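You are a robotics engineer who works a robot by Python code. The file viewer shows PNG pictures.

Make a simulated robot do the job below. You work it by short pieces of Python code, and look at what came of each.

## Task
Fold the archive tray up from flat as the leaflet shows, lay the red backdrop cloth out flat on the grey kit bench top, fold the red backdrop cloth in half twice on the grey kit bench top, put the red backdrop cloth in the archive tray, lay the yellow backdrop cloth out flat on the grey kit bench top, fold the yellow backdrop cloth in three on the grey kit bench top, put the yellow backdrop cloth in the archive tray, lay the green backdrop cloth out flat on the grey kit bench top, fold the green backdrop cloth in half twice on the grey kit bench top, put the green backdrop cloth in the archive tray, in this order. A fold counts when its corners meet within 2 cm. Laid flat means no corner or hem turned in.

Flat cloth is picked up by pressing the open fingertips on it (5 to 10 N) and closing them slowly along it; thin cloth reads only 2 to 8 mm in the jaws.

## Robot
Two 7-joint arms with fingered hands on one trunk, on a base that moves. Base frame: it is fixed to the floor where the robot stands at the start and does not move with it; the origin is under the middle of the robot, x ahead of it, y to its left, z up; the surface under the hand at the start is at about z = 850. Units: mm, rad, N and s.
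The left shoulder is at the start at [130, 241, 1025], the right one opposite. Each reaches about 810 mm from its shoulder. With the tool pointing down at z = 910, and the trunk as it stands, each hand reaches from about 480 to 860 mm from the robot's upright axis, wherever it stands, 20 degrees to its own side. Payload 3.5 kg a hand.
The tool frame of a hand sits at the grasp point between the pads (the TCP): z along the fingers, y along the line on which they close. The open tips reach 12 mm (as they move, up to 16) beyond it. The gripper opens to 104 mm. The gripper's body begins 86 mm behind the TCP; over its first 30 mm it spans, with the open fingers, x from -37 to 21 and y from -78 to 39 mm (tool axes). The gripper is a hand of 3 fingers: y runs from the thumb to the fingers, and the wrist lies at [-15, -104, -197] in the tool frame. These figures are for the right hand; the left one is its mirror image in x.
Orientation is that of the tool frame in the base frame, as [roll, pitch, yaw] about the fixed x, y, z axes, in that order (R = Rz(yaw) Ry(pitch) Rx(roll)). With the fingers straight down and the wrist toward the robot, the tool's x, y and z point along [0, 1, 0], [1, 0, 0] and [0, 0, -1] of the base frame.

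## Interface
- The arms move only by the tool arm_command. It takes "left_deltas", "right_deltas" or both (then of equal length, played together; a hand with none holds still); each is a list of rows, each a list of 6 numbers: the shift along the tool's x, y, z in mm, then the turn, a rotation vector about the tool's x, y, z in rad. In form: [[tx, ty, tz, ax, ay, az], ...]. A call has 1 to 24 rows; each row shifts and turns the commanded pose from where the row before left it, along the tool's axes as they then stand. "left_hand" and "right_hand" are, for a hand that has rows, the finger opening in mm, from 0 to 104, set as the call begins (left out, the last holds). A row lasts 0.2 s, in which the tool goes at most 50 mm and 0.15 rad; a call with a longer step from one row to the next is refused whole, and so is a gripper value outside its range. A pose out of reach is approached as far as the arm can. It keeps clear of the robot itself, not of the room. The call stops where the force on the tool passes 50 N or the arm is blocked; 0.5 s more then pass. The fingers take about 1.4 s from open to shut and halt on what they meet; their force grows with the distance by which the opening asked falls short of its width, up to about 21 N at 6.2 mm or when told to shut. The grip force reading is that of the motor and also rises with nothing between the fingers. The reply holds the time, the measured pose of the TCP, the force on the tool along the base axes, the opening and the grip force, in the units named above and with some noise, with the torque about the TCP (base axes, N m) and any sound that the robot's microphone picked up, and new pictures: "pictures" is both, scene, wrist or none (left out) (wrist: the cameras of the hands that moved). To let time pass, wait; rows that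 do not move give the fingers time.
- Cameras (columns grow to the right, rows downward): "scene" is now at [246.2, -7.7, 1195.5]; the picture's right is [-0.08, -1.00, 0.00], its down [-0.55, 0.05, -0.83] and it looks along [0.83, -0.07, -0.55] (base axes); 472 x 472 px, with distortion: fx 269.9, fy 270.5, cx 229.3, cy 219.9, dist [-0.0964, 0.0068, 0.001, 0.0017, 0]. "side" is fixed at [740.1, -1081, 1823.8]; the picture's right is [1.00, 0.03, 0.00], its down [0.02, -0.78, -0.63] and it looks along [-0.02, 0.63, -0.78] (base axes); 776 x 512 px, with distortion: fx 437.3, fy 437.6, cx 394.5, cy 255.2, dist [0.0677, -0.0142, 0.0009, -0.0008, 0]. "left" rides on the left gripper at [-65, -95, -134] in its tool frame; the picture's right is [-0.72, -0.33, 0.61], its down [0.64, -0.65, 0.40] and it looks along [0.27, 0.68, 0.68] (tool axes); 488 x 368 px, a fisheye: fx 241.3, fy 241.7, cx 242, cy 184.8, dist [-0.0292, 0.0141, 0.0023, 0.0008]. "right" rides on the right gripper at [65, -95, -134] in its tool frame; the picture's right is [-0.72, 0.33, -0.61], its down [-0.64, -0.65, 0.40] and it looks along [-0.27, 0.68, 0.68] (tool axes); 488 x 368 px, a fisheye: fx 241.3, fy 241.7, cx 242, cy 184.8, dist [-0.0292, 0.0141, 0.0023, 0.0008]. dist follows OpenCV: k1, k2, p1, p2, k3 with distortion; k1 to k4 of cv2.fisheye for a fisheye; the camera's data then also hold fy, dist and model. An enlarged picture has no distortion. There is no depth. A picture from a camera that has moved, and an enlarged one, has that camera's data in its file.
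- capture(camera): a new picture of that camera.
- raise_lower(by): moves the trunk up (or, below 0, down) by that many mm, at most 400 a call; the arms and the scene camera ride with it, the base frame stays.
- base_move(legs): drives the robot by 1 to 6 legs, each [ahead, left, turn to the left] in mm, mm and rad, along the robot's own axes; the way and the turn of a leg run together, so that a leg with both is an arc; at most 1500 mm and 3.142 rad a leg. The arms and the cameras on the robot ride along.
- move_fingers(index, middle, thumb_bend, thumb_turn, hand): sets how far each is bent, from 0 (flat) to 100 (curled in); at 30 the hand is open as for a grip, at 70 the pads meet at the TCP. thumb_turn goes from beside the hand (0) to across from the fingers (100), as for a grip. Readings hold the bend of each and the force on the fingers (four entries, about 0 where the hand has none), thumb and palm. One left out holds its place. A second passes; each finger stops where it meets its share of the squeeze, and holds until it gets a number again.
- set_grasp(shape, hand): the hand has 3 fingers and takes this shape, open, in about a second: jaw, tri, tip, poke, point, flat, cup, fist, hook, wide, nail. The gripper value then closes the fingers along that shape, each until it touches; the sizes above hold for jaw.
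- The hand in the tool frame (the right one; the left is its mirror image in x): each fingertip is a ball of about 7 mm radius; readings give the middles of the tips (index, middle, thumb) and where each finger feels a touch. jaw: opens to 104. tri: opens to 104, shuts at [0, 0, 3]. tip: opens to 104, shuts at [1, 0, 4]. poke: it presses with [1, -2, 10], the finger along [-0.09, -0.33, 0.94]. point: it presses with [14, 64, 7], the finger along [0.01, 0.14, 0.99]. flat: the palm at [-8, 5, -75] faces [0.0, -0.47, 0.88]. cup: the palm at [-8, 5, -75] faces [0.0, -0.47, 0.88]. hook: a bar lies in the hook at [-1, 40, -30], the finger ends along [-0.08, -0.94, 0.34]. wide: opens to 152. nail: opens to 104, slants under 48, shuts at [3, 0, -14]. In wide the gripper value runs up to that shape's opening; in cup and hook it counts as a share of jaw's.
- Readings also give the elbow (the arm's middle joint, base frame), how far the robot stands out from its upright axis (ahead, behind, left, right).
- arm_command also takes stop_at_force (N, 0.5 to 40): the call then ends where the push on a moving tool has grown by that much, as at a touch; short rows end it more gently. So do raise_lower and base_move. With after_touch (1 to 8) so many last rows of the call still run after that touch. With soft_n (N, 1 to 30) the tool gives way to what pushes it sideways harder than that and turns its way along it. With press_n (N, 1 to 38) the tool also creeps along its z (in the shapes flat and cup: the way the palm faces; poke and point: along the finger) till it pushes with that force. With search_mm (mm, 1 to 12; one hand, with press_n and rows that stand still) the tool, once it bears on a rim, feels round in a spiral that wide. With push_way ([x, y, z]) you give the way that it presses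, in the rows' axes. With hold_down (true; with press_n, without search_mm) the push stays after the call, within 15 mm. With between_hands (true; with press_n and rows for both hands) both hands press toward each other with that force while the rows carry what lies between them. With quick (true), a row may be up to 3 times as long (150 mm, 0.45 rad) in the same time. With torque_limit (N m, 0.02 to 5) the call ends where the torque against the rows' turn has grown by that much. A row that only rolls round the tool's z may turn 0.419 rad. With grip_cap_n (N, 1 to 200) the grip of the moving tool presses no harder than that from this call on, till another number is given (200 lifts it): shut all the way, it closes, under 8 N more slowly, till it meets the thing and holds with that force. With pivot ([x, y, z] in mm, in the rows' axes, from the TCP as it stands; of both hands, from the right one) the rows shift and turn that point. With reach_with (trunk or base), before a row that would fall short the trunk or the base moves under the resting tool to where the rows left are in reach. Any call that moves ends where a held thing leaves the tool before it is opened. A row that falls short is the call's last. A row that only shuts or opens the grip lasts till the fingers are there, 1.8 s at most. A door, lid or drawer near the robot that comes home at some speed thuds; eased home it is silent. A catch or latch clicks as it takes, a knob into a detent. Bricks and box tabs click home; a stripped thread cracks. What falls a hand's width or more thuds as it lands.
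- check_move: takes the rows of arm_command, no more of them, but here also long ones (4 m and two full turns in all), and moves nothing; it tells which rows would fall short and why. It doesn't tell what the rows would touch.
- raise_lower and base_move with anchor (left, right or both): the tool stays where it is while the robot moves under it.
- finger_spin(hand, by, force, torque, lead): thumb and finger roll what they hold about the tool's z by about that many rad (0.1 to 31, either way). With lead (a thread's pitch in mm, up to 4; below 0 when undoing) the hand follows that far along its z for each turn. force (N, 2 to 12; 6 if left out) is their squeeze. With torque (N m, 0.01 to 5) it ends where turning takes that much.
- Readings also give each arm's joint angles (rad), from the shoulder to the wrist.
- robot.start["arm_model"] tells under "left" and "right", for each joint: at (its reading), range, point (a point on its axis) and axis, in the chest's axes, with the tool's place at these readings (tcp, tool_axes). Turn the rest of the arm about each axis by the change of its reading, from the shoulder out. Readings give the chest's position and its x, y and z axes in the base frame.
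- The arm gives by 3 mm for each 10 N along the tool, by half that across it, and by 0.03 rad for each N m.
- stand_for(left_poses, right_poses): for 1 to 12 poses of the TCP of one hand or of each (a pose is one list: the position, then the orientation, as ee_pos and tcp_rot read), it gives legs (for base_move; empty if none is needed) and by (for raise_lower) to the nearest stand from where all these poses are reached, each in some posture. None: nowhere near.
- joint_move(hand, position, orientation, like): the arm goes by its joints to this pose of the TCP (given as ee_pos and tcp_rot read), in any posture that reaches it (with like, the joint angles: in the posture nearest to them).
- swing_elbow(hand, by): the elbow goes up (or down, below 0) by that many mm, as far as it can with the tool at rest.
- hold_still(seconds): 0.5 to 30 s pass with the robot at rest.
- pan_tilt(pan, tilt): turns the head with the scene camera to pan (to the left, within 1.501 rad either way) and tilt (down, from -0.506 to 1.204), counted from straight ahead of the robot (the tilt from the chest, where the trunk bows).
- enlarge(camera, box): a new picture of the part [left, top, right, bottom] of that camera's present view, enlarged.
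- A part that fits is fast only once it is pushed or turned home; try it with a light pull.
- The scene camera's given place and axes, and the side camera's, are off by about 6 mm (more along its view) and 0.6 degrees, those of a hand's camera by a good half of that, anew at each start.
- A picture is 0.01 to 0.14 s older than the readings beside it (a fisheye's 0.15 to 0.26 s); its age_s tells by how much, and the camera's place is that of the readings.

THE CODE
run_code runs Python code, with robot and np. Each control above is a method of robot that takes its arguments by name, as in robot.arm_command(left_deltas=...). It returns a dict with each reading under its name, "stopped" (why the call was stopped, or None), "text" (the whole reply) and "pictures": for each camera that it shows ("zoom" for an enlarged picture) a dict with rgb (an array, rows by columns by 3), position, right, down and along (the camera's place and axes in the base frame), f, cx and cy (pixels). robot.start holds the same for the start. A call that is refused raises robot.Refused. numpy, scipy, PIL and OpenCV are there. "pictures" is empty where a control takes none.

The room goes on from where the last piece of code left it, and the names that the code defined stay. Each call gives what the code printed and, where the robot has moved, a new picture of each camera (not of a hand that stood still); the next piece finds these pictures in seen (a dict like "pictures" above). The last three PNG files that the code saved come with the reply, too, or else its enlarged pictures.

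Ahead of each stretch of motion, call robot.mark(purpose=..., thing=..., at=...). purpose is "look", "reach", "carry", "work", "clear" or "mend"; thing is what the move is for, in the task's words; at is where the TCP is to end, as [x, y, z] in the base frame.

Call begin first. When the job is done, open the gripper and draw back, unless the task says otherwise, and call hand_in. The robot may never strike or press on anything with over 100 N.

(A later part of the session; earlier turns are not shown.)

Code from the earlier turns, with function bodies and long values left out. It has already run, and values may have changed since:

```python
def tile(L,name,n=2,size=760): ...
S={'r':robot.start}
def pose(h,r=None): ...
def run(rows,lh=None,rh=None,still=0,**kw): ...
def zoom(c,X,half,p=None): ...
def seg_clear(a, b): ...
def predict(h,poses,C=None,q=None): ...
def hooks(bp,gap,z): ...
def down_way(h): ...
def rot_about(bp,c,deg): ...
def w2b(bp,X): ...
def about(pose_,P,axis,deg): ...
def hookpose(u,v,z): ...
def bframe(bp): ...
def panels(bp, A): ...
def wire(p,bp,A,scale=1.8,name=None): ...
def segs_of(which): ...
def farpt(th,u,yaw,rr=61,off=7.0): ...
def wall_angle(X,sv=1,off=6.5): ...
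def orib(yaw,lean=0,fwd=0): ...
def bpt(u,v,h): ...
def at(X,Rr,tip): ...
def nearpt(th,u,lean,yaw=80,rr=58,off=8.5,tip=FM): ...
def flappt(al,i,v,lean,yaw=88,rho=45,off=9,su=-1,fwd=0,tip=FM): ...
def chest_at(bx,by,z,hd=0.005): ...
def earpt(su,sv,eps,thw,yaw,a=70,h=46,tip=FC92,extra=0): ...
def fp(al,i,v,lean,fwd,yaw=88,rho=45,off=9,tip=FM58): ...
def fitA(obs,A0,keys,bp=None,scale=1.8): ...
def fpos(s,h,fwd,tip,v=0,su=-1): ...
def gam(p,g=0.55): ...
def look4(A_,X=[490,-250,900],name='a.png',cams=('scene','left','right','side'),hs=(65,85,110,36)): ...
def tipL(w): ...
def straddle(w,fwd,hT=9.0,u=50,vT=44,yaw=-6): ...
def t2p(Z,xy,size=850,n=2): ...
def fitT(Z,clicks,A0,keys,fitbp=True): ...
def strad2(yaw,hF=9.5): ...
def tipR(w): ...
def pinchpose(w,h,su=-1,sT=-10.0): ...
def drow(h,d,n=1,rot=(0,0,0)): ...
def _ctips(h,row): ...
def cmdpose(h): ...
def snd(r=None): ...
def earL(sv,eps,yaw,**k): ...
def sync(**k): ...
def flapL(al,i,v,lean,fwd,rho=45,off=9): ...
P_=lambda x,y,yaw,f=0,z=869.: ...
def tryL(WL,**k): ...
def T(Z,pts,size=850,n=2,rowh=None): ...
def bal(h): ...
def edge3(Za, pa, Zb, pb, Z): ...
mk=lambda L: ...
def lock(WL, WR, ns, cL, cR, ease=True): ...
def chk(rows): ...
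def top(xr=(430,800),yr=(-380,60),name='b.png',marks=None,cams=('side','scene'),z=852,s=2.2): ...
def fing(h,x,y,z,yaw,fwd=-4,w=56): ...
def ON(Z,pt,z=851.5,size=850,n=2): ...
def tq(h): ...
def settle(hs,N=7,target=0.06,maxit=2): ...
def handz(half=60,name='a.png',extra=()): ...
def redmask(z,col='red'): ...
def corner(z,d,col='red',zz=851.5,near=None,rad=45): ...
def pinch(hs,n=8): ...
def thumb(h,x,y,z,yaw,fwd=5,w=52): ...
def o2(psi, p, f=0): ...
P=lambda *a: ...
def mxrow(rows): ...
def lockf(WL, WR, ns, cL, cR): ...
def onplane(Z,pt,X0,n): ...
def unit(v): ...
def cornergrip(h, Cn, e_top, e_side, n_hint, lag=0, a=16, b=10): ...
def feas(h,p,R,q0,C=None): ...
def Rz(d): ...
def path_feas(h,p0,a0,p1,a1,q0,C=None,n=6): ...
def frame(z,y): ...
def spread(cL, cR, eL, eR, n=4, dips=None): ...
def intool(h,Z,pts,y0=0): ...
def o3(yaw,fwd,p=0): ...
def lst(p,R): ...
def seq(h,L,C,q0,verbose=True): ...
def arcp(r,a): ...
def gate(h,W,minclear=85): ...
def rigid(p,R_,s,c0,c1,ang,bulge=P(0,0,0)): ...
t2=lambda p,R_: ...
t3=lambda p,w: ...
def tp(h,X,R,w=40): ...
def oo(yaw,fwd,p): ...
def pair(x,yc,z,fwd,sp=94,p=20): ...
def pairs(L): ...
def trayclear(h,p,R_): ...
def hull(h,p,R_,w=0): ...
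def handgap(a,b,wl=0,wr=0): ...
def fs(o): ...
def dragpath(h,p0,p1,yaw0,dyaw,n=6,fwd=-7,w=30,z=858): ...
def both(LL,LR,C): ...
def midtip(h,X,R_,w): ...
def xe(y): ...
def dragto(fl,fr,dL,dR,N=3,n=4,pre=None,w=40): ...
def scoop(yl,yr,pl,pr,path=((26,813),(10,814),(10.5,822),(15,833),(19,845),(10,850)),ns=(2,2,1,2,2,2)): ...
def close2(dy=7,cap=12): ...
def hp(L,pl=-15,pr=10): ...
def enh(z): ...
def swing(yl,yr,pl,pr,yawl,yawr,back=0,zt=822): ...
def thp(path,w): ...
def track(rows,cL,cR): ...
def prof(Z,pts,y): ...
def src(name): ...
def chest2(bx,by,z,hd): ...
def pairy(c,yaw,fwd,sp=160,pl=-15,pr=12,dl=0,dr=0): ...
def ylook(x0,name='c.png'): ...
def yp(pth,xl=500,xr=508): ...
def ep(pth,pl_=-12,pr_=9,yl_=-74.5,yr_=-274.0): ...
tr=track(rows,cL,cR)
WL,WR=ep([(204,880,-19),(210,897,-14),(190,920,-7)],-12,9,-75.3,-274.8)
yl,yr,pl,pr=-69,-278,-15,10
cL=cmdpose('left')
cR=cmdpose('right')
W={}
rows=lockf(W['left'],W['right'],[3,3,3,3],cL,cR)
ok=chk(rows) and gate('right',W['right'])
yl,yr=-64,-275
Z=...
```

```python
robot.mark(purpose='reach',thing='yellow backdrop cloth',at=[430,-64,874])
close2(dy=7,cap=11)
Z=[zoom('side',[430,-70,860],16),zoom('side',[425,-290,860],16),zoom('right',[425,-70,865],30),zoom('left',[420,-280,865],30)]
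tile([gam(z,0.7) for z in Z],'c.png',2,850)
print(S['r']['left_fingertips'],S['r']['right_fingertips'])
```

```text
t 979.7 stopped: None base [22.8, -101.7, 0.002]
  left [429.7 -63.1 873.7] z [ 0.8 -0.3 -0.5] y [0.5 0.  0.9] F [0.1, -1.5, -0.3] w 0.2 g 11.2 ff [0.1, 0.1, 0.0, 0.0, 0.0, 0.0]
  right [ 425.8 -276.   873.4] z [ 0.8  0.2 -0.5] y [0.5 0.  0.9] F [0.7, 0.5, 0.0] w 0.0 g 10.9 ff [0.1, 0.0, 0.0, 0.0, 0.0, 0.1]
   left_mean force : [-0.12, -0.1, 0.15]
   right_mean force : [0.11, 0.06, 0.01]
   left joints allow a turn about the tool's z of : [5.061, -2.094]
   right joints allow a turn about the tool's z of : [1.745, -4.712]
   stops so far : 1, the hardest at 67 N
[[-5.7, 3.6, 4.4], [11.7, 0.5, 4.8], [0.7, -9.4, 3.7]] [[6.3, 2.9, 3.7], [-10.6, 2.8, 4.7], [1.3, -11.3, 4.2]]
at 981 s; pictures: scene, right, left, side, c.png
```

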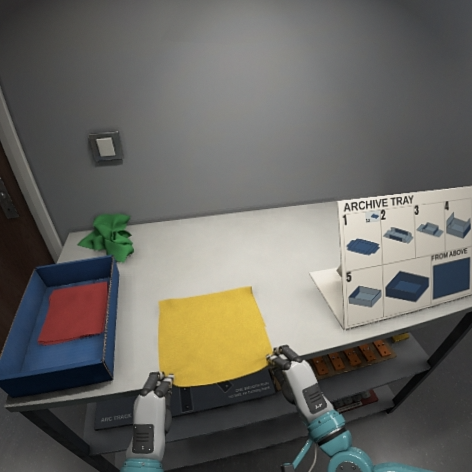

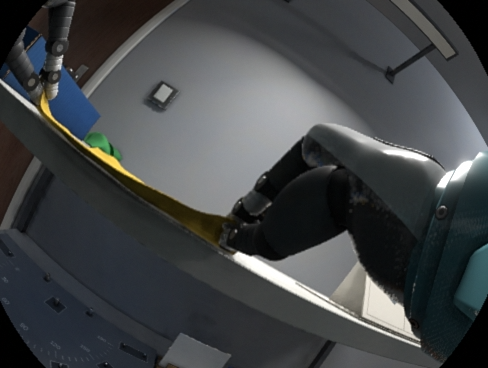

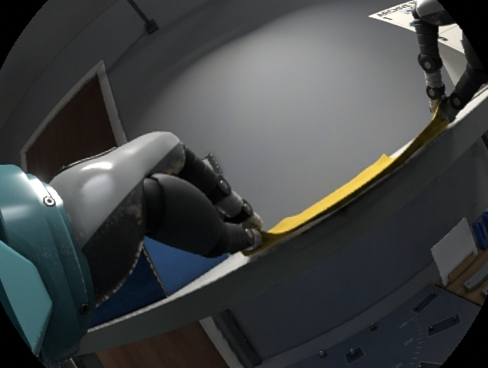

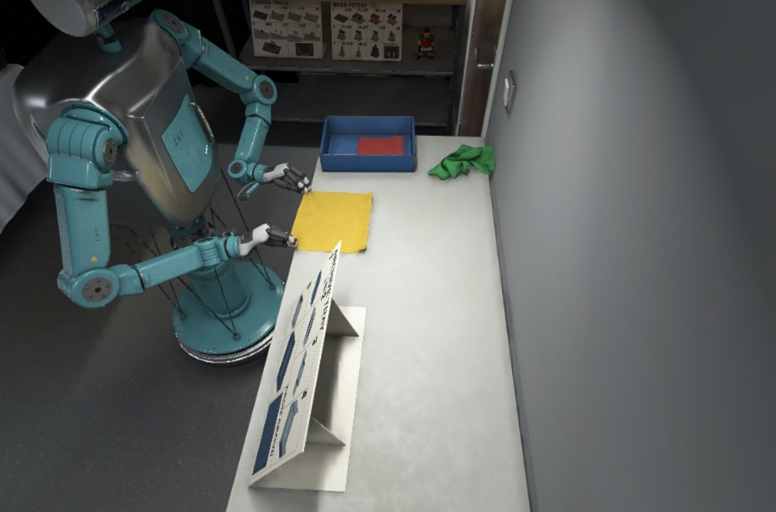

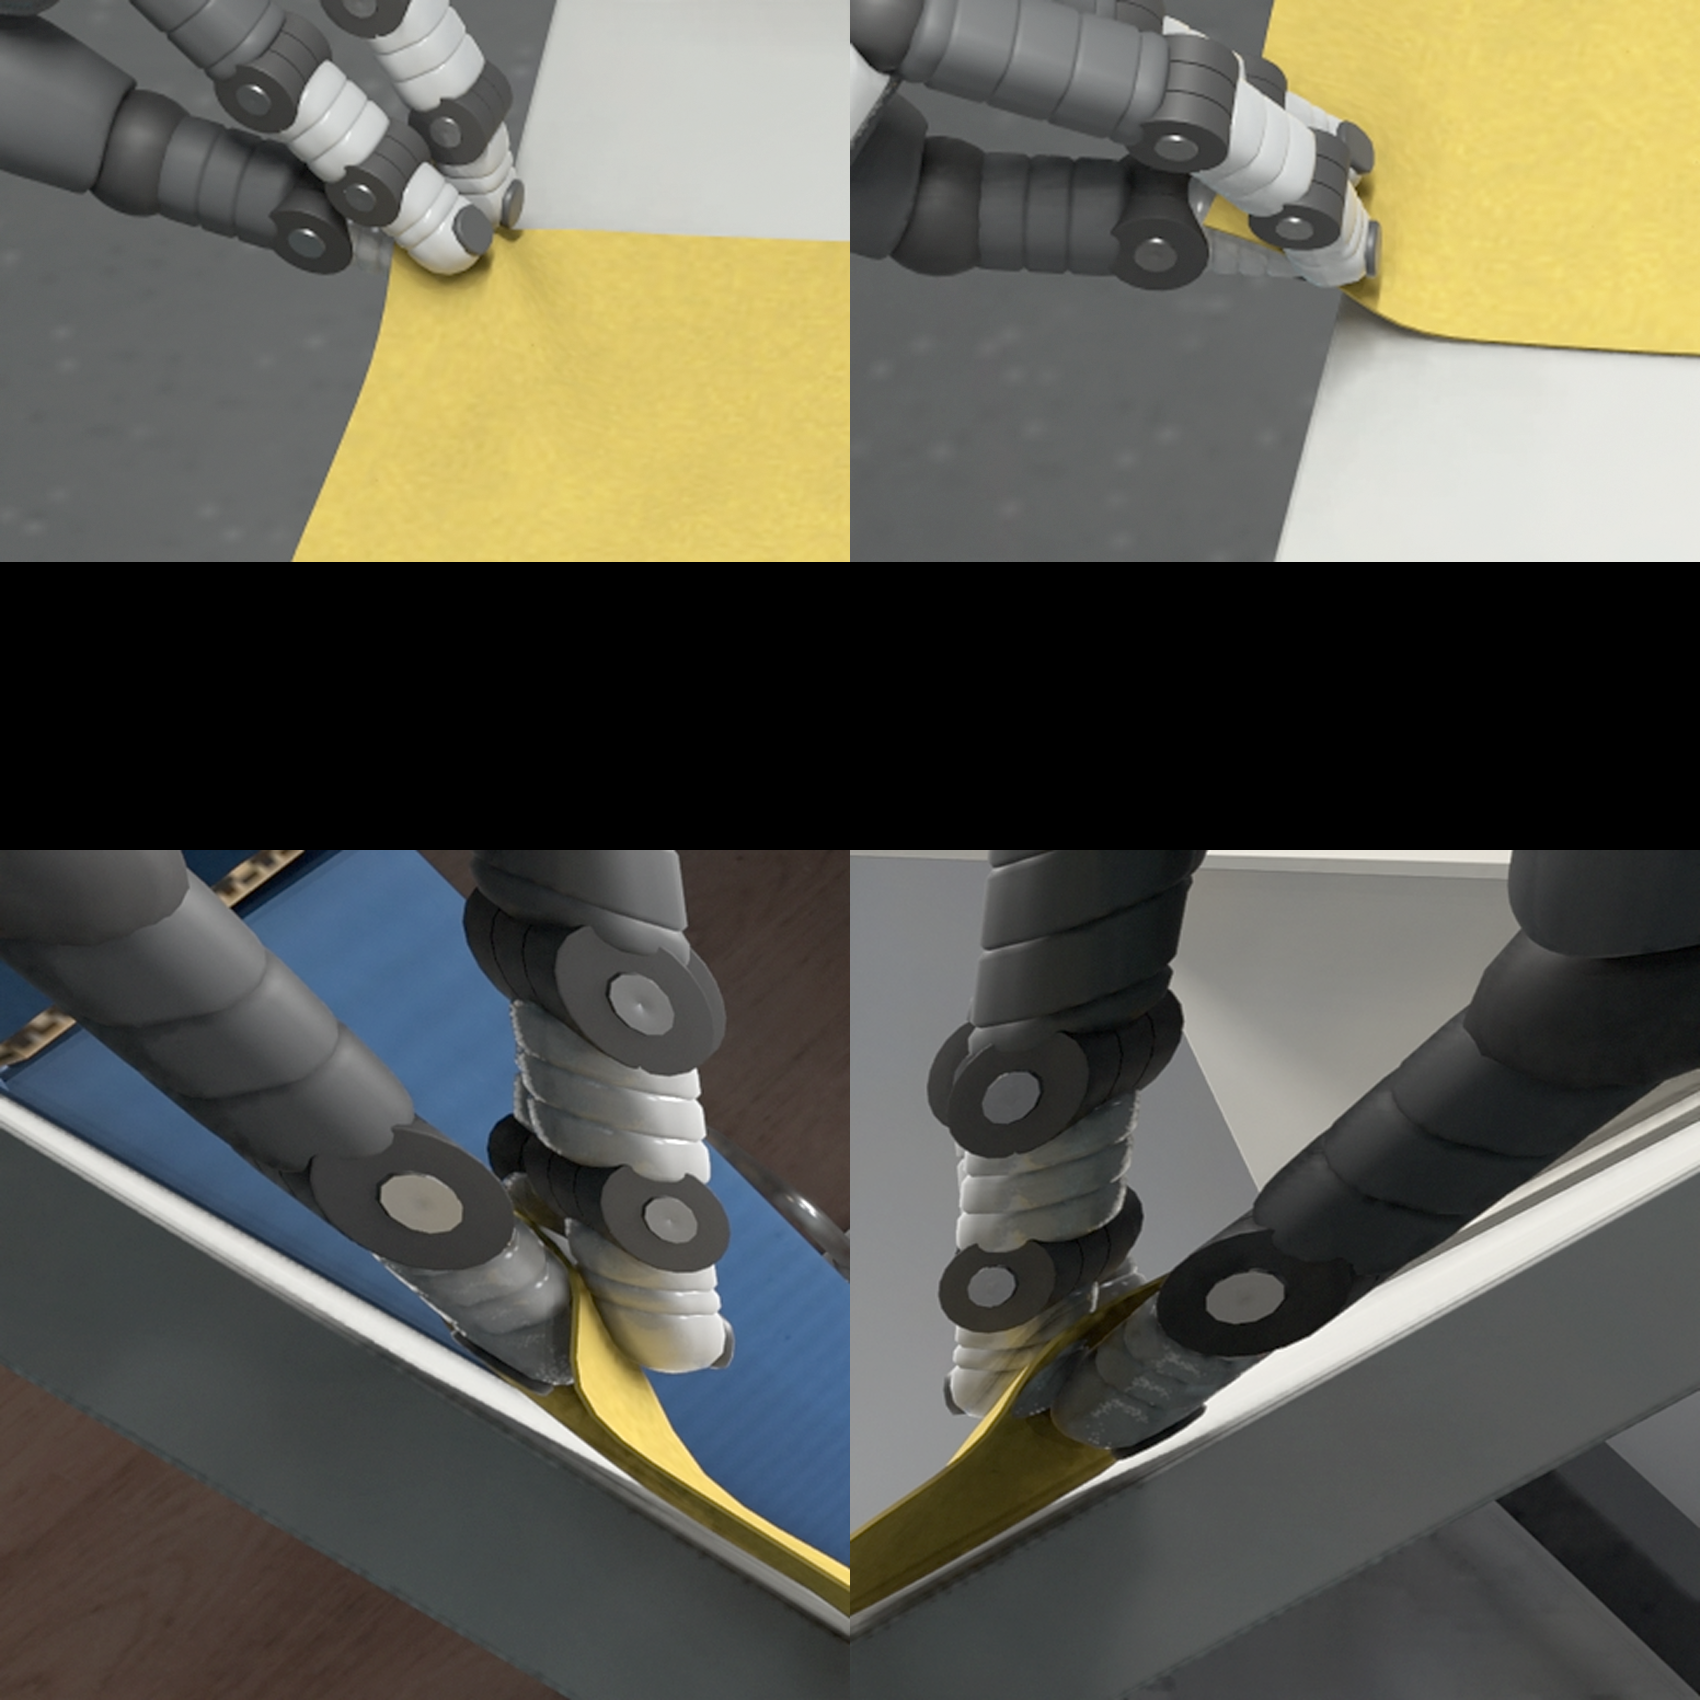

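```python
cL=cmdpose('left');cR=cmdpose('right');print(cL[0].round(1),cR[0].round(1))
def fp(pth): return [(P(536+dx,cL[0][1]+(-67-cL[0][1])*s,z),o3(0,f,-15+3*s)) for dx,z,f,s in pth],[(P(529.5+dx,cR[0][1]+(-278.3-cR[0][1])*s,z),o3(0,f,10)) for dx,z,f,s in pth]
WL,WR=fp([(-82,897,45,.2),(-52,922,28,.4),(-20,937,12,.6),(16,927,-2,.8),(48,904,-13,1),(68,890,-18,1)])
rows=lockf(WL,WR,[3,3,3,3,3,2],cL,cR)
ok=chk(rows) and gate('right',WR);print(ok)
if ok:
    robot.mark(purpose='work',thing='yellow backdrop cloth',at=[604,-67,890])
    run(rows)
    Z=[zoom('side',[590,-60,870],22),zoom('side',[575,-290,865],24),zoom('right',[590,-100,870],70),zoom('left',[590,-250,870],70)]
    tile([gam(z,0.8) for z in Z],'c.png',2,850)
    Z2=[zoom('scene',[580,-175,870],70)]
    tile([gam(z,0.8) for z in Z2],'d.png',1,1100)
```

```text
[430.5 -64.  873.3] [ 425.6 -277.1  872.5]
17 rows [(np.float64(13.5), np.float64(0.102)), (np.float64(13.5), np.float64(0.102))] every row is in reach
left fingertips at the last pose, as now bent (base frame): [[605.0, -73.0, 887.0], [602.0, -57.0, 884.0], [595.0, -67.0, 889.0]]
right fingertips at the last pose, as now bent (base frame): [[597.0, -271.0, 888.0], [597.0, -288.0, 884.0], [585.0, -276.0, 891.0]]
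right [(0.0, 0.0, 0.36, 4.0, 199.0), (0.0, 0.0, 0.23, 4.0, 196.0), (0.0, 0.0, 0.34, 4.0, 191.0), (0.0, 0.0, 0.63, 4.0, 179.0), (0.0, 0.0, 0.67, 6.0, 162.0), (0.0, 0.0, 0.66, 6.0, 145.0)]
True
at 984 s; pictures: scene, right, left, side, c.png, d.png
```

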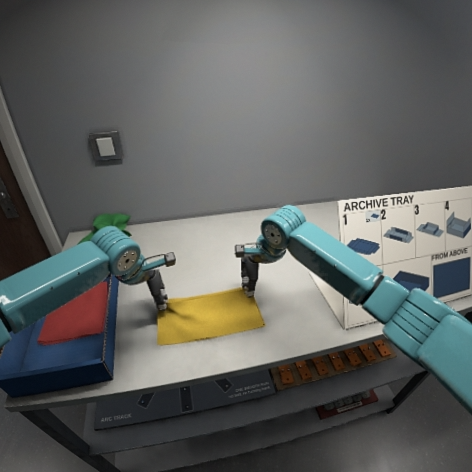

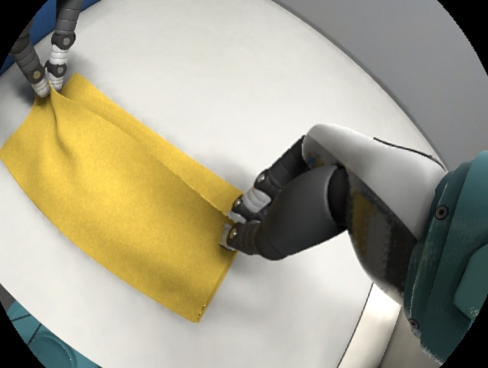

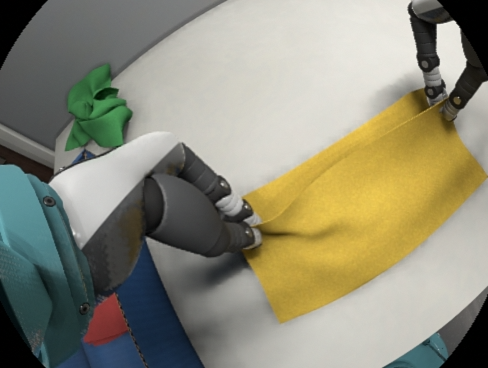

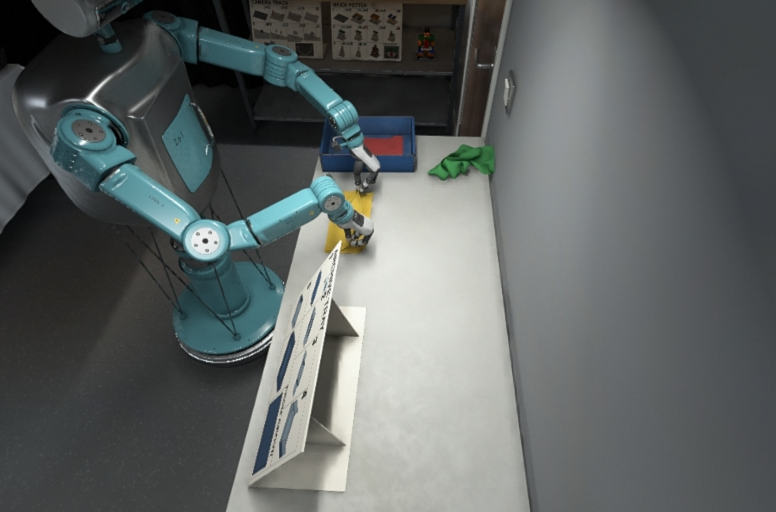

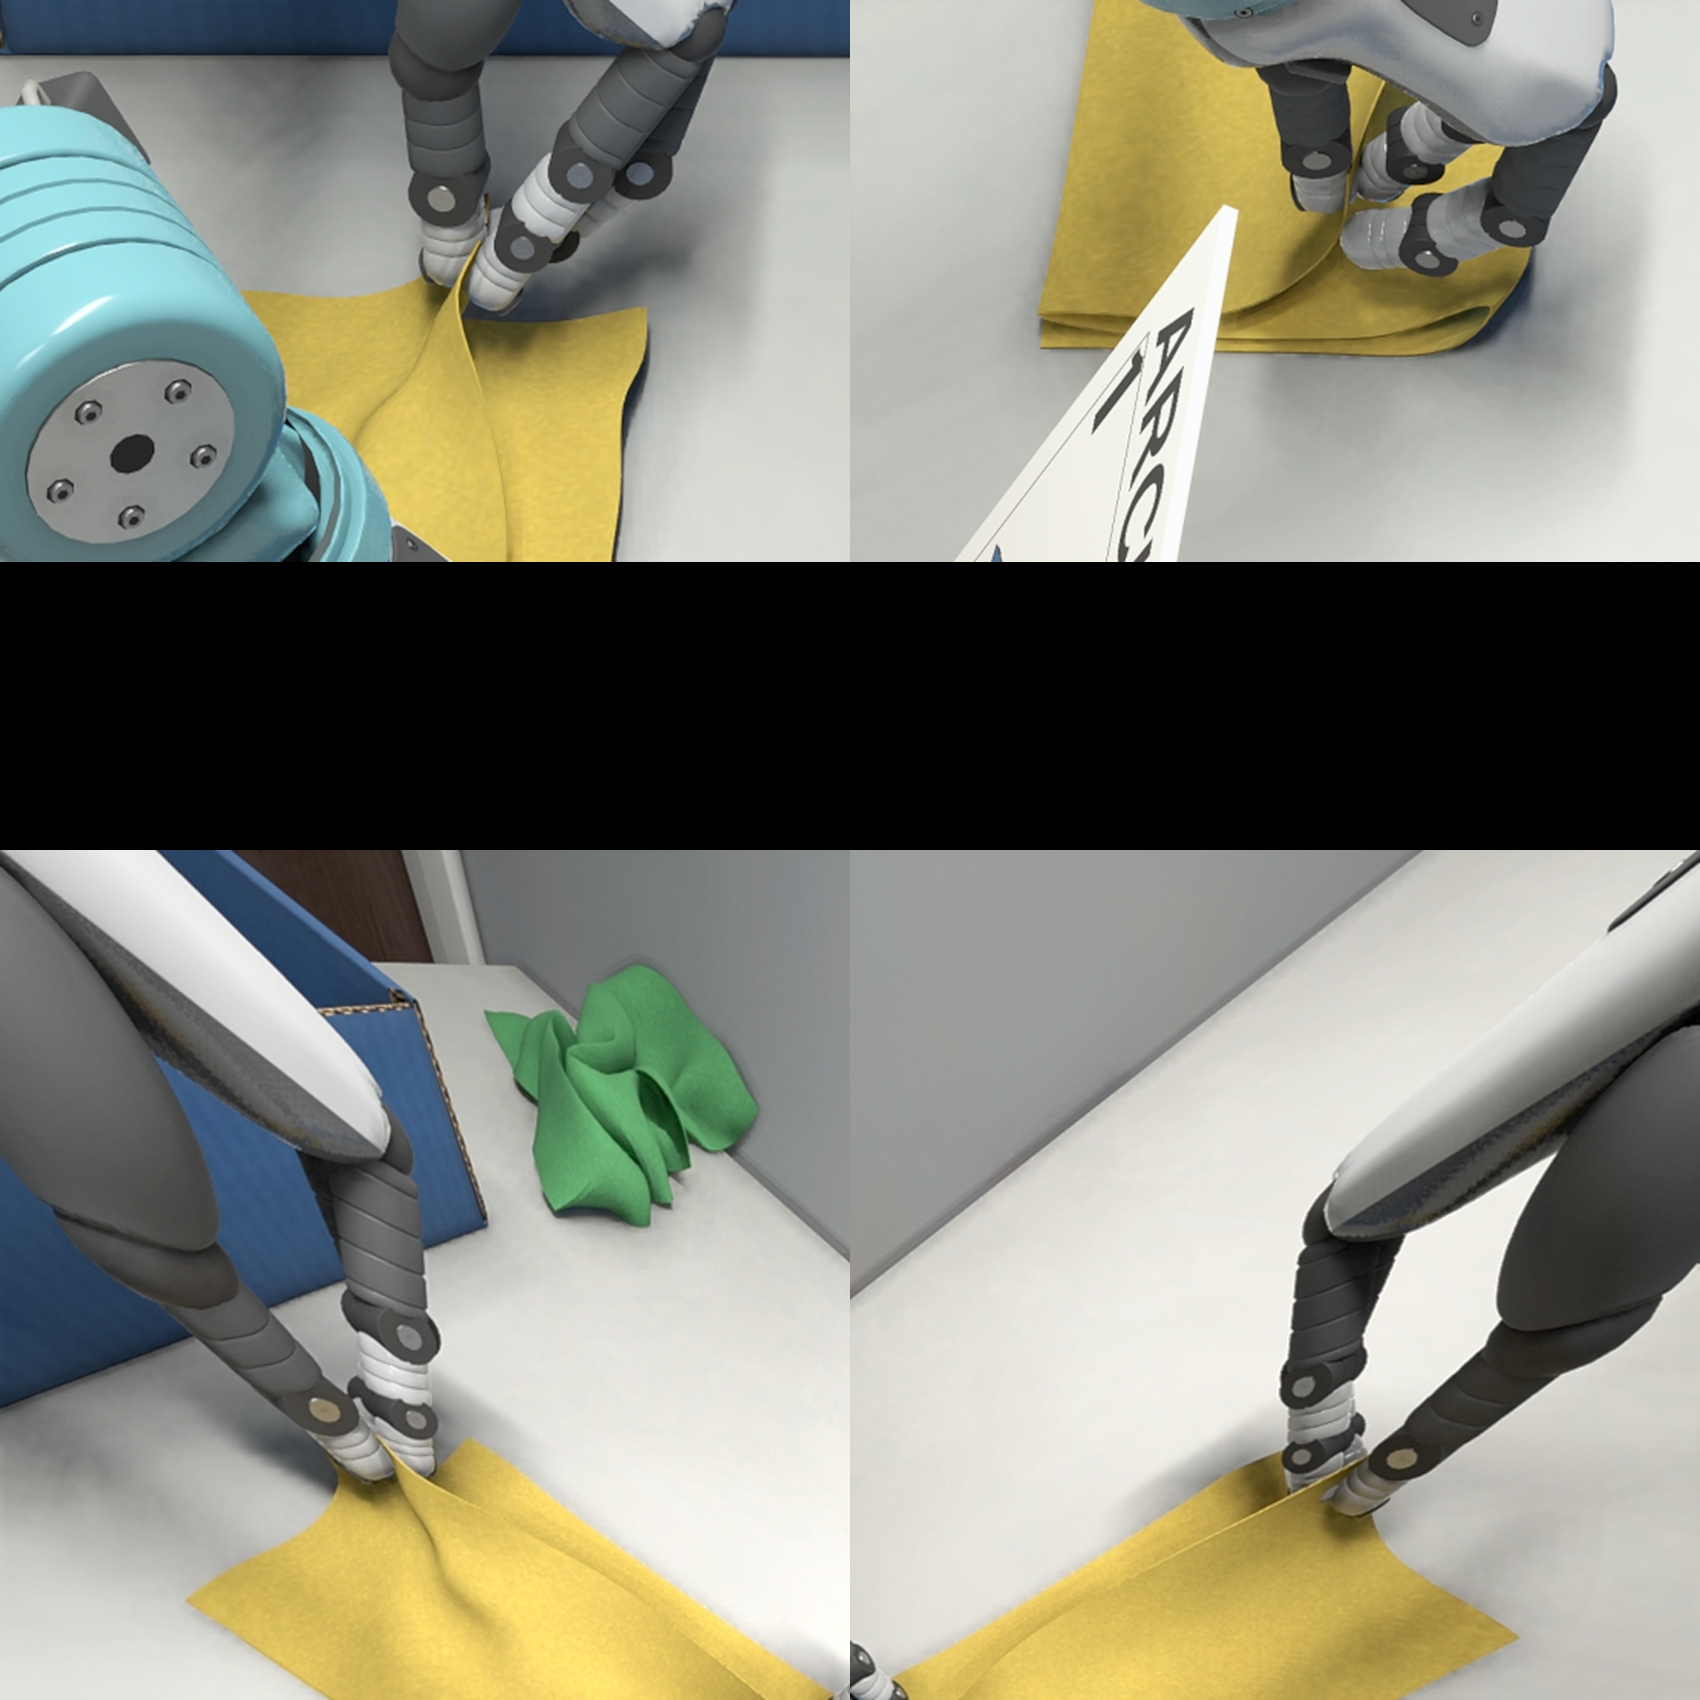

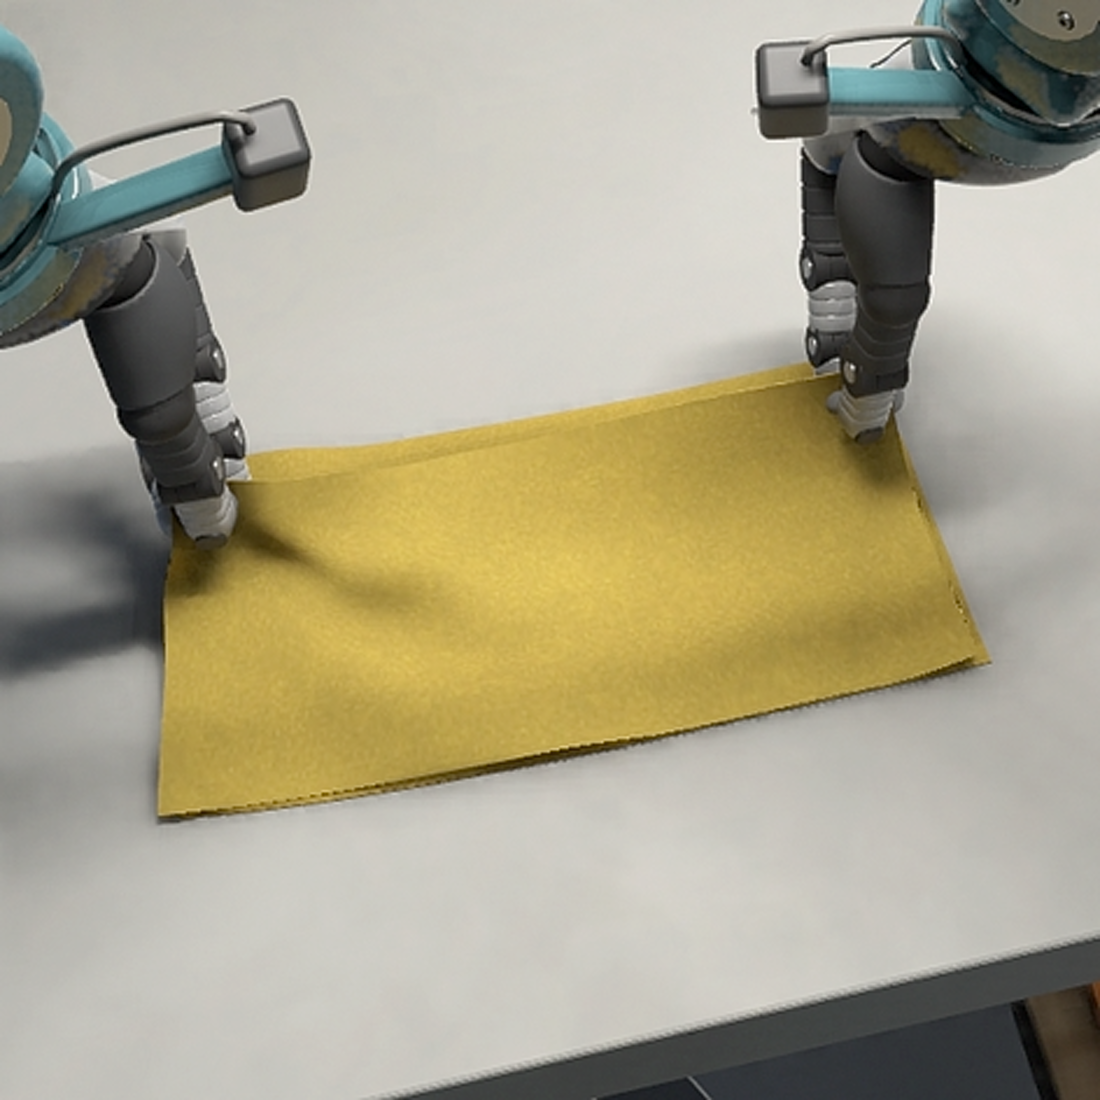

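```python
cL=cmdpose('left');cR=cmdpose('right')
WL=[(P(612,-67.5,882),o3(0,-19,-12)),(P(618,-68,874),o3(0,-19,-12))];WR=[(P(604,-279,882),o3(0,-19,10)),(P(609,-279.5,874),o3(0,-19,10))]
rows=lockf(WL,WR,[2,2],cL,cR)
assert chk(rows)
robot.mark(purpose='work',thing='yellow backdrop cloth',at=[618,-68,874])
run(rows)
Z=[zoom('side',[590,-60,870],22),zoom('side',[575,-290,865],24),zoom('right',[590,-100,870],70),zoom('scene',[580,-175,870],70)]
tile([gam(z,0.8) for z in Z],'c.png',2,850)
```

```text
4 rows [(np.float64(6.3), np.float64(0.012)), (np.float64(6.2), np.float64(0.012))] every row is in reach
left fingertips at the last pose, as now bent (base frame): [[621.0, -75.0, 870.0], [617.0, -58.0, 868.0], [611.0, -68.0, 872.0]]
right fingertips at the last pose, as now bent (base frame): [[609.0, -273.0, 870.0], [609.0, -290.0, 866.0], [597.0, -278.0, 874.0]]
at 986 s; pictures: scene, right, left, side, c.png
```

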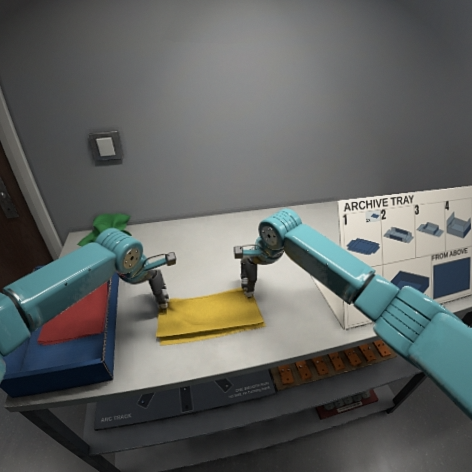

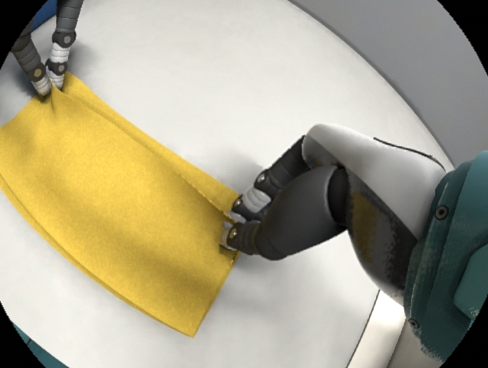

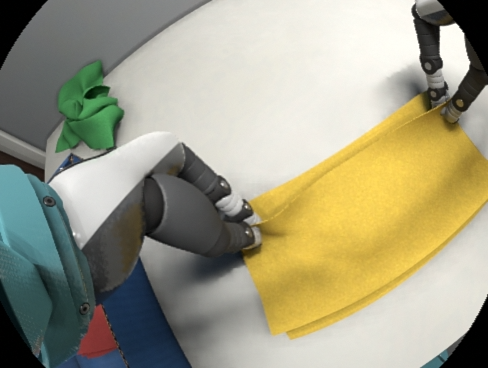

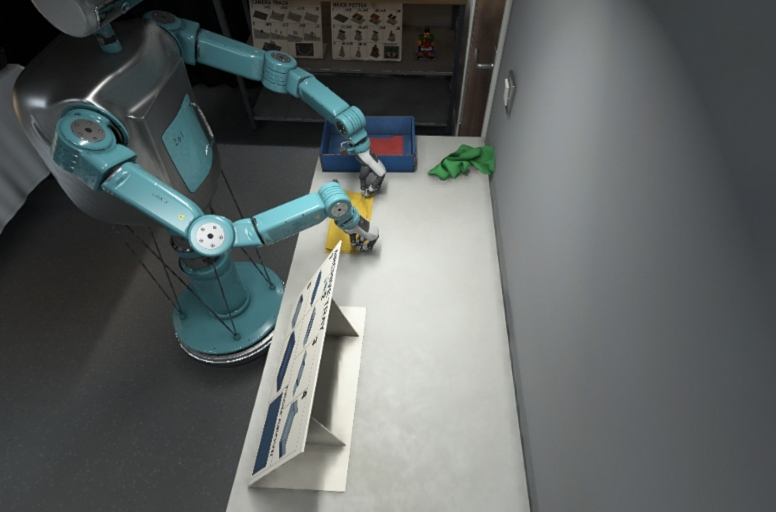

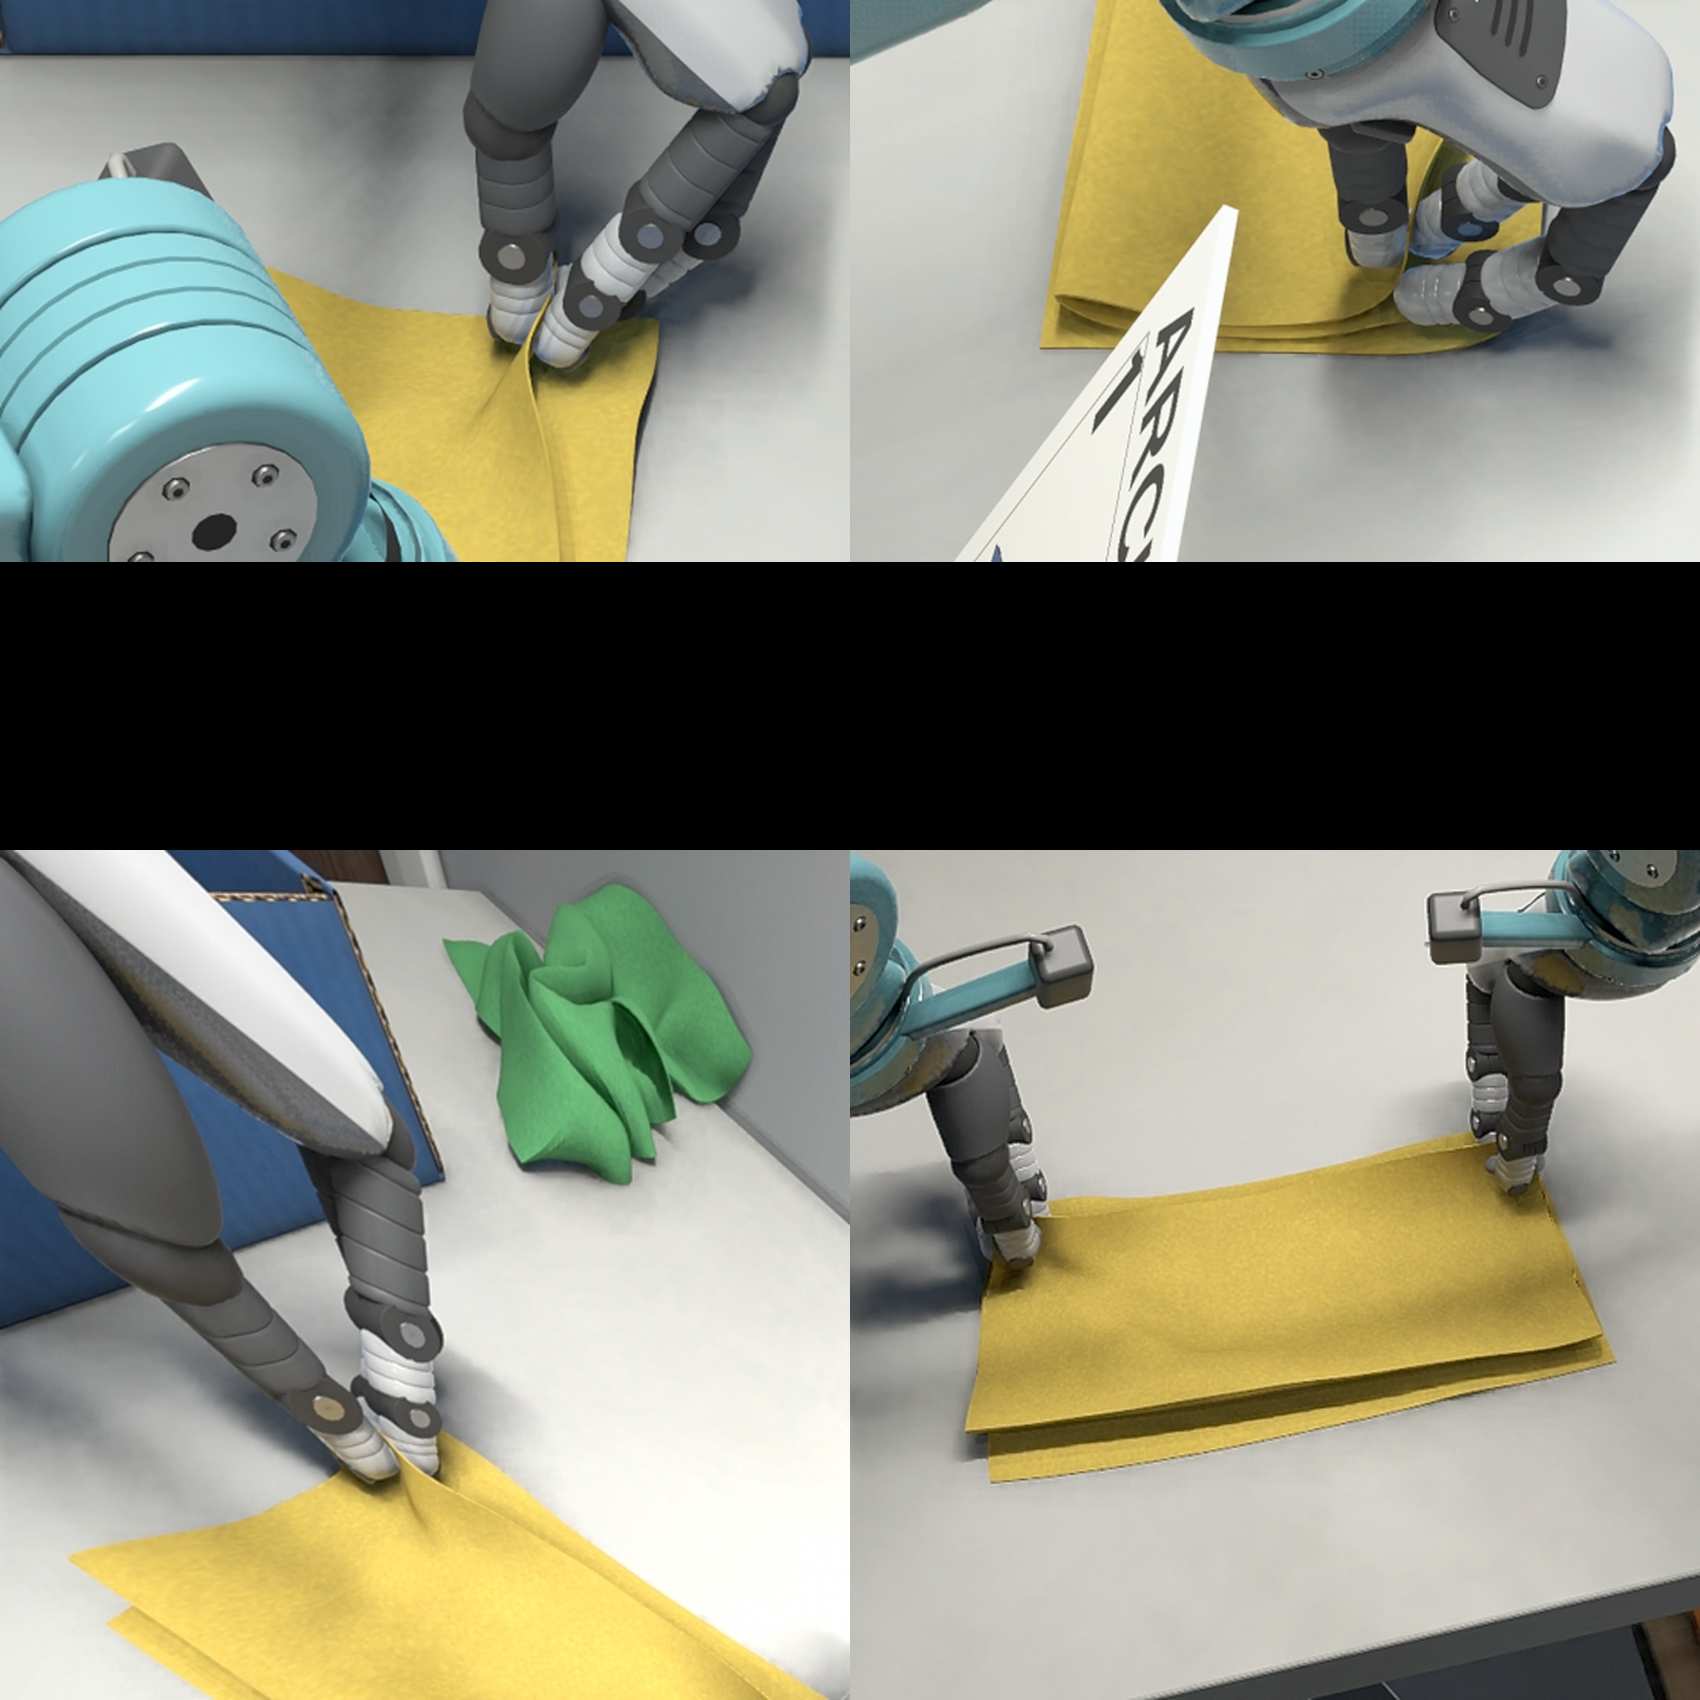

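```python
a=T(Z,[(1056,297),(1602,1335)]);b=T(Z,[(1041,347),(1616,1361)]);print('right',(a-b).round(1))
c=T(Z,[(69,1557),(965,1430)]);d=T(Z,[(107,1622),(990,1482)]);print('left',(c-d).round(1))
T(Z,[(658,319),(442,1432)]);print(pose('left')[0],pose('right')[0])
```

```text
[ 521.  -291.5  862.5] [0.2 0.2] [[518.4, -281.9], [528.1, -295.2]]
[ 516.4 -296.9  849.7] [0.1 0.1] [[516.8, -297.8], [515.5, -296.6]]
right [ 4.6  5.4 12.8]
[537.9 -44.5 864.4] [0.7 0.7] [[535.4, -30.4], [547.5, -42.2]]
[524.6 -51.  849.1] [0.5 0.5] [[524.7, -53.5], [523.8, -51.0]]
left [13.3  6.5 15.3]
[645.1 -55.1 853.3] [2.7 2.7] [[645.0, -48.7], [645.0, -56.6]]
[620.2 -69.8 873.6] [ 610.1 -278.9  872.8]
at 986 s; pictures: none, as the robot has not moved
```

```python
cL=cmdpose('left');cR=cmdpose('right')
WL=[(cL[0]+P(-7,0.5,0),cL[1])];WR=[(cR[0]+P(0.5,0,0),cR[1])]
rows=lockf(WL,WR,[2],cL,cR)
robot.mark(purpose='work',thing='yellow backdrop cloth',at=[611,-68,874])
run(rows)
tr=track(rows,cL,cR);cL=tr['left'][-1];cR=tr['right'][-1]
WL=[(cL[0]+P(14,0,9),o3(0,-18,-12)),(cL[0]+P(22,0,23),o3(0,-13,-10)),fing('left',622,-88,904,-14,-5,48)]
WR=[(cR[0]+P(14,0,9),o3(0,-18,10)),(cR[0]+P(22,0,23),o3(0,-13,8)),fing('right',616,-258,904,9,-5,48)]
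rows=lockf(WL,WR,[4,2,4],cL,cR)
assert chk(rows) and gate('right',WR)
robot.mark(purpose='clear',thing='yellow backdrop cloth',at=[590,-82,910])
run(rows,48,48,still=2)
Z=[zoom('side',[585,-60,855],22),zoom('side',[575,-290,855],22),zoom('left',[585,-60,857],62),zoom('scene',[580,-175,855],70)]
tile([gam(z,0.8) for z in Z],'c.png',2,850)
```

```text
10 rows [(np.float64(19.0), np.float64(0.12)), (np.float64(21.0), np.float64(0.084))] every row is in reach
left fingertips at the last pose, as now bent (base frame): [[593.0, -89.0, 906.0], [594.0, -72.0, 906.0], [585.0, -80.0, 907.0]]
right fingertips at the last pose, as now bent (base frame): [[585.0, -255.0, 907.0], [589.0, -271.0, 906.0], [574.0, -262.0, 908.0]]
right [(0.0, 0.0, 0.68, 6.0, 138.0), (0.0, 0.0, 0.7, 6.0, 147.0), (0.0, 0.0, 0.65, 6.0, 192.0)]
at 989 s; pictures: scene, right, left, side, c.png
```

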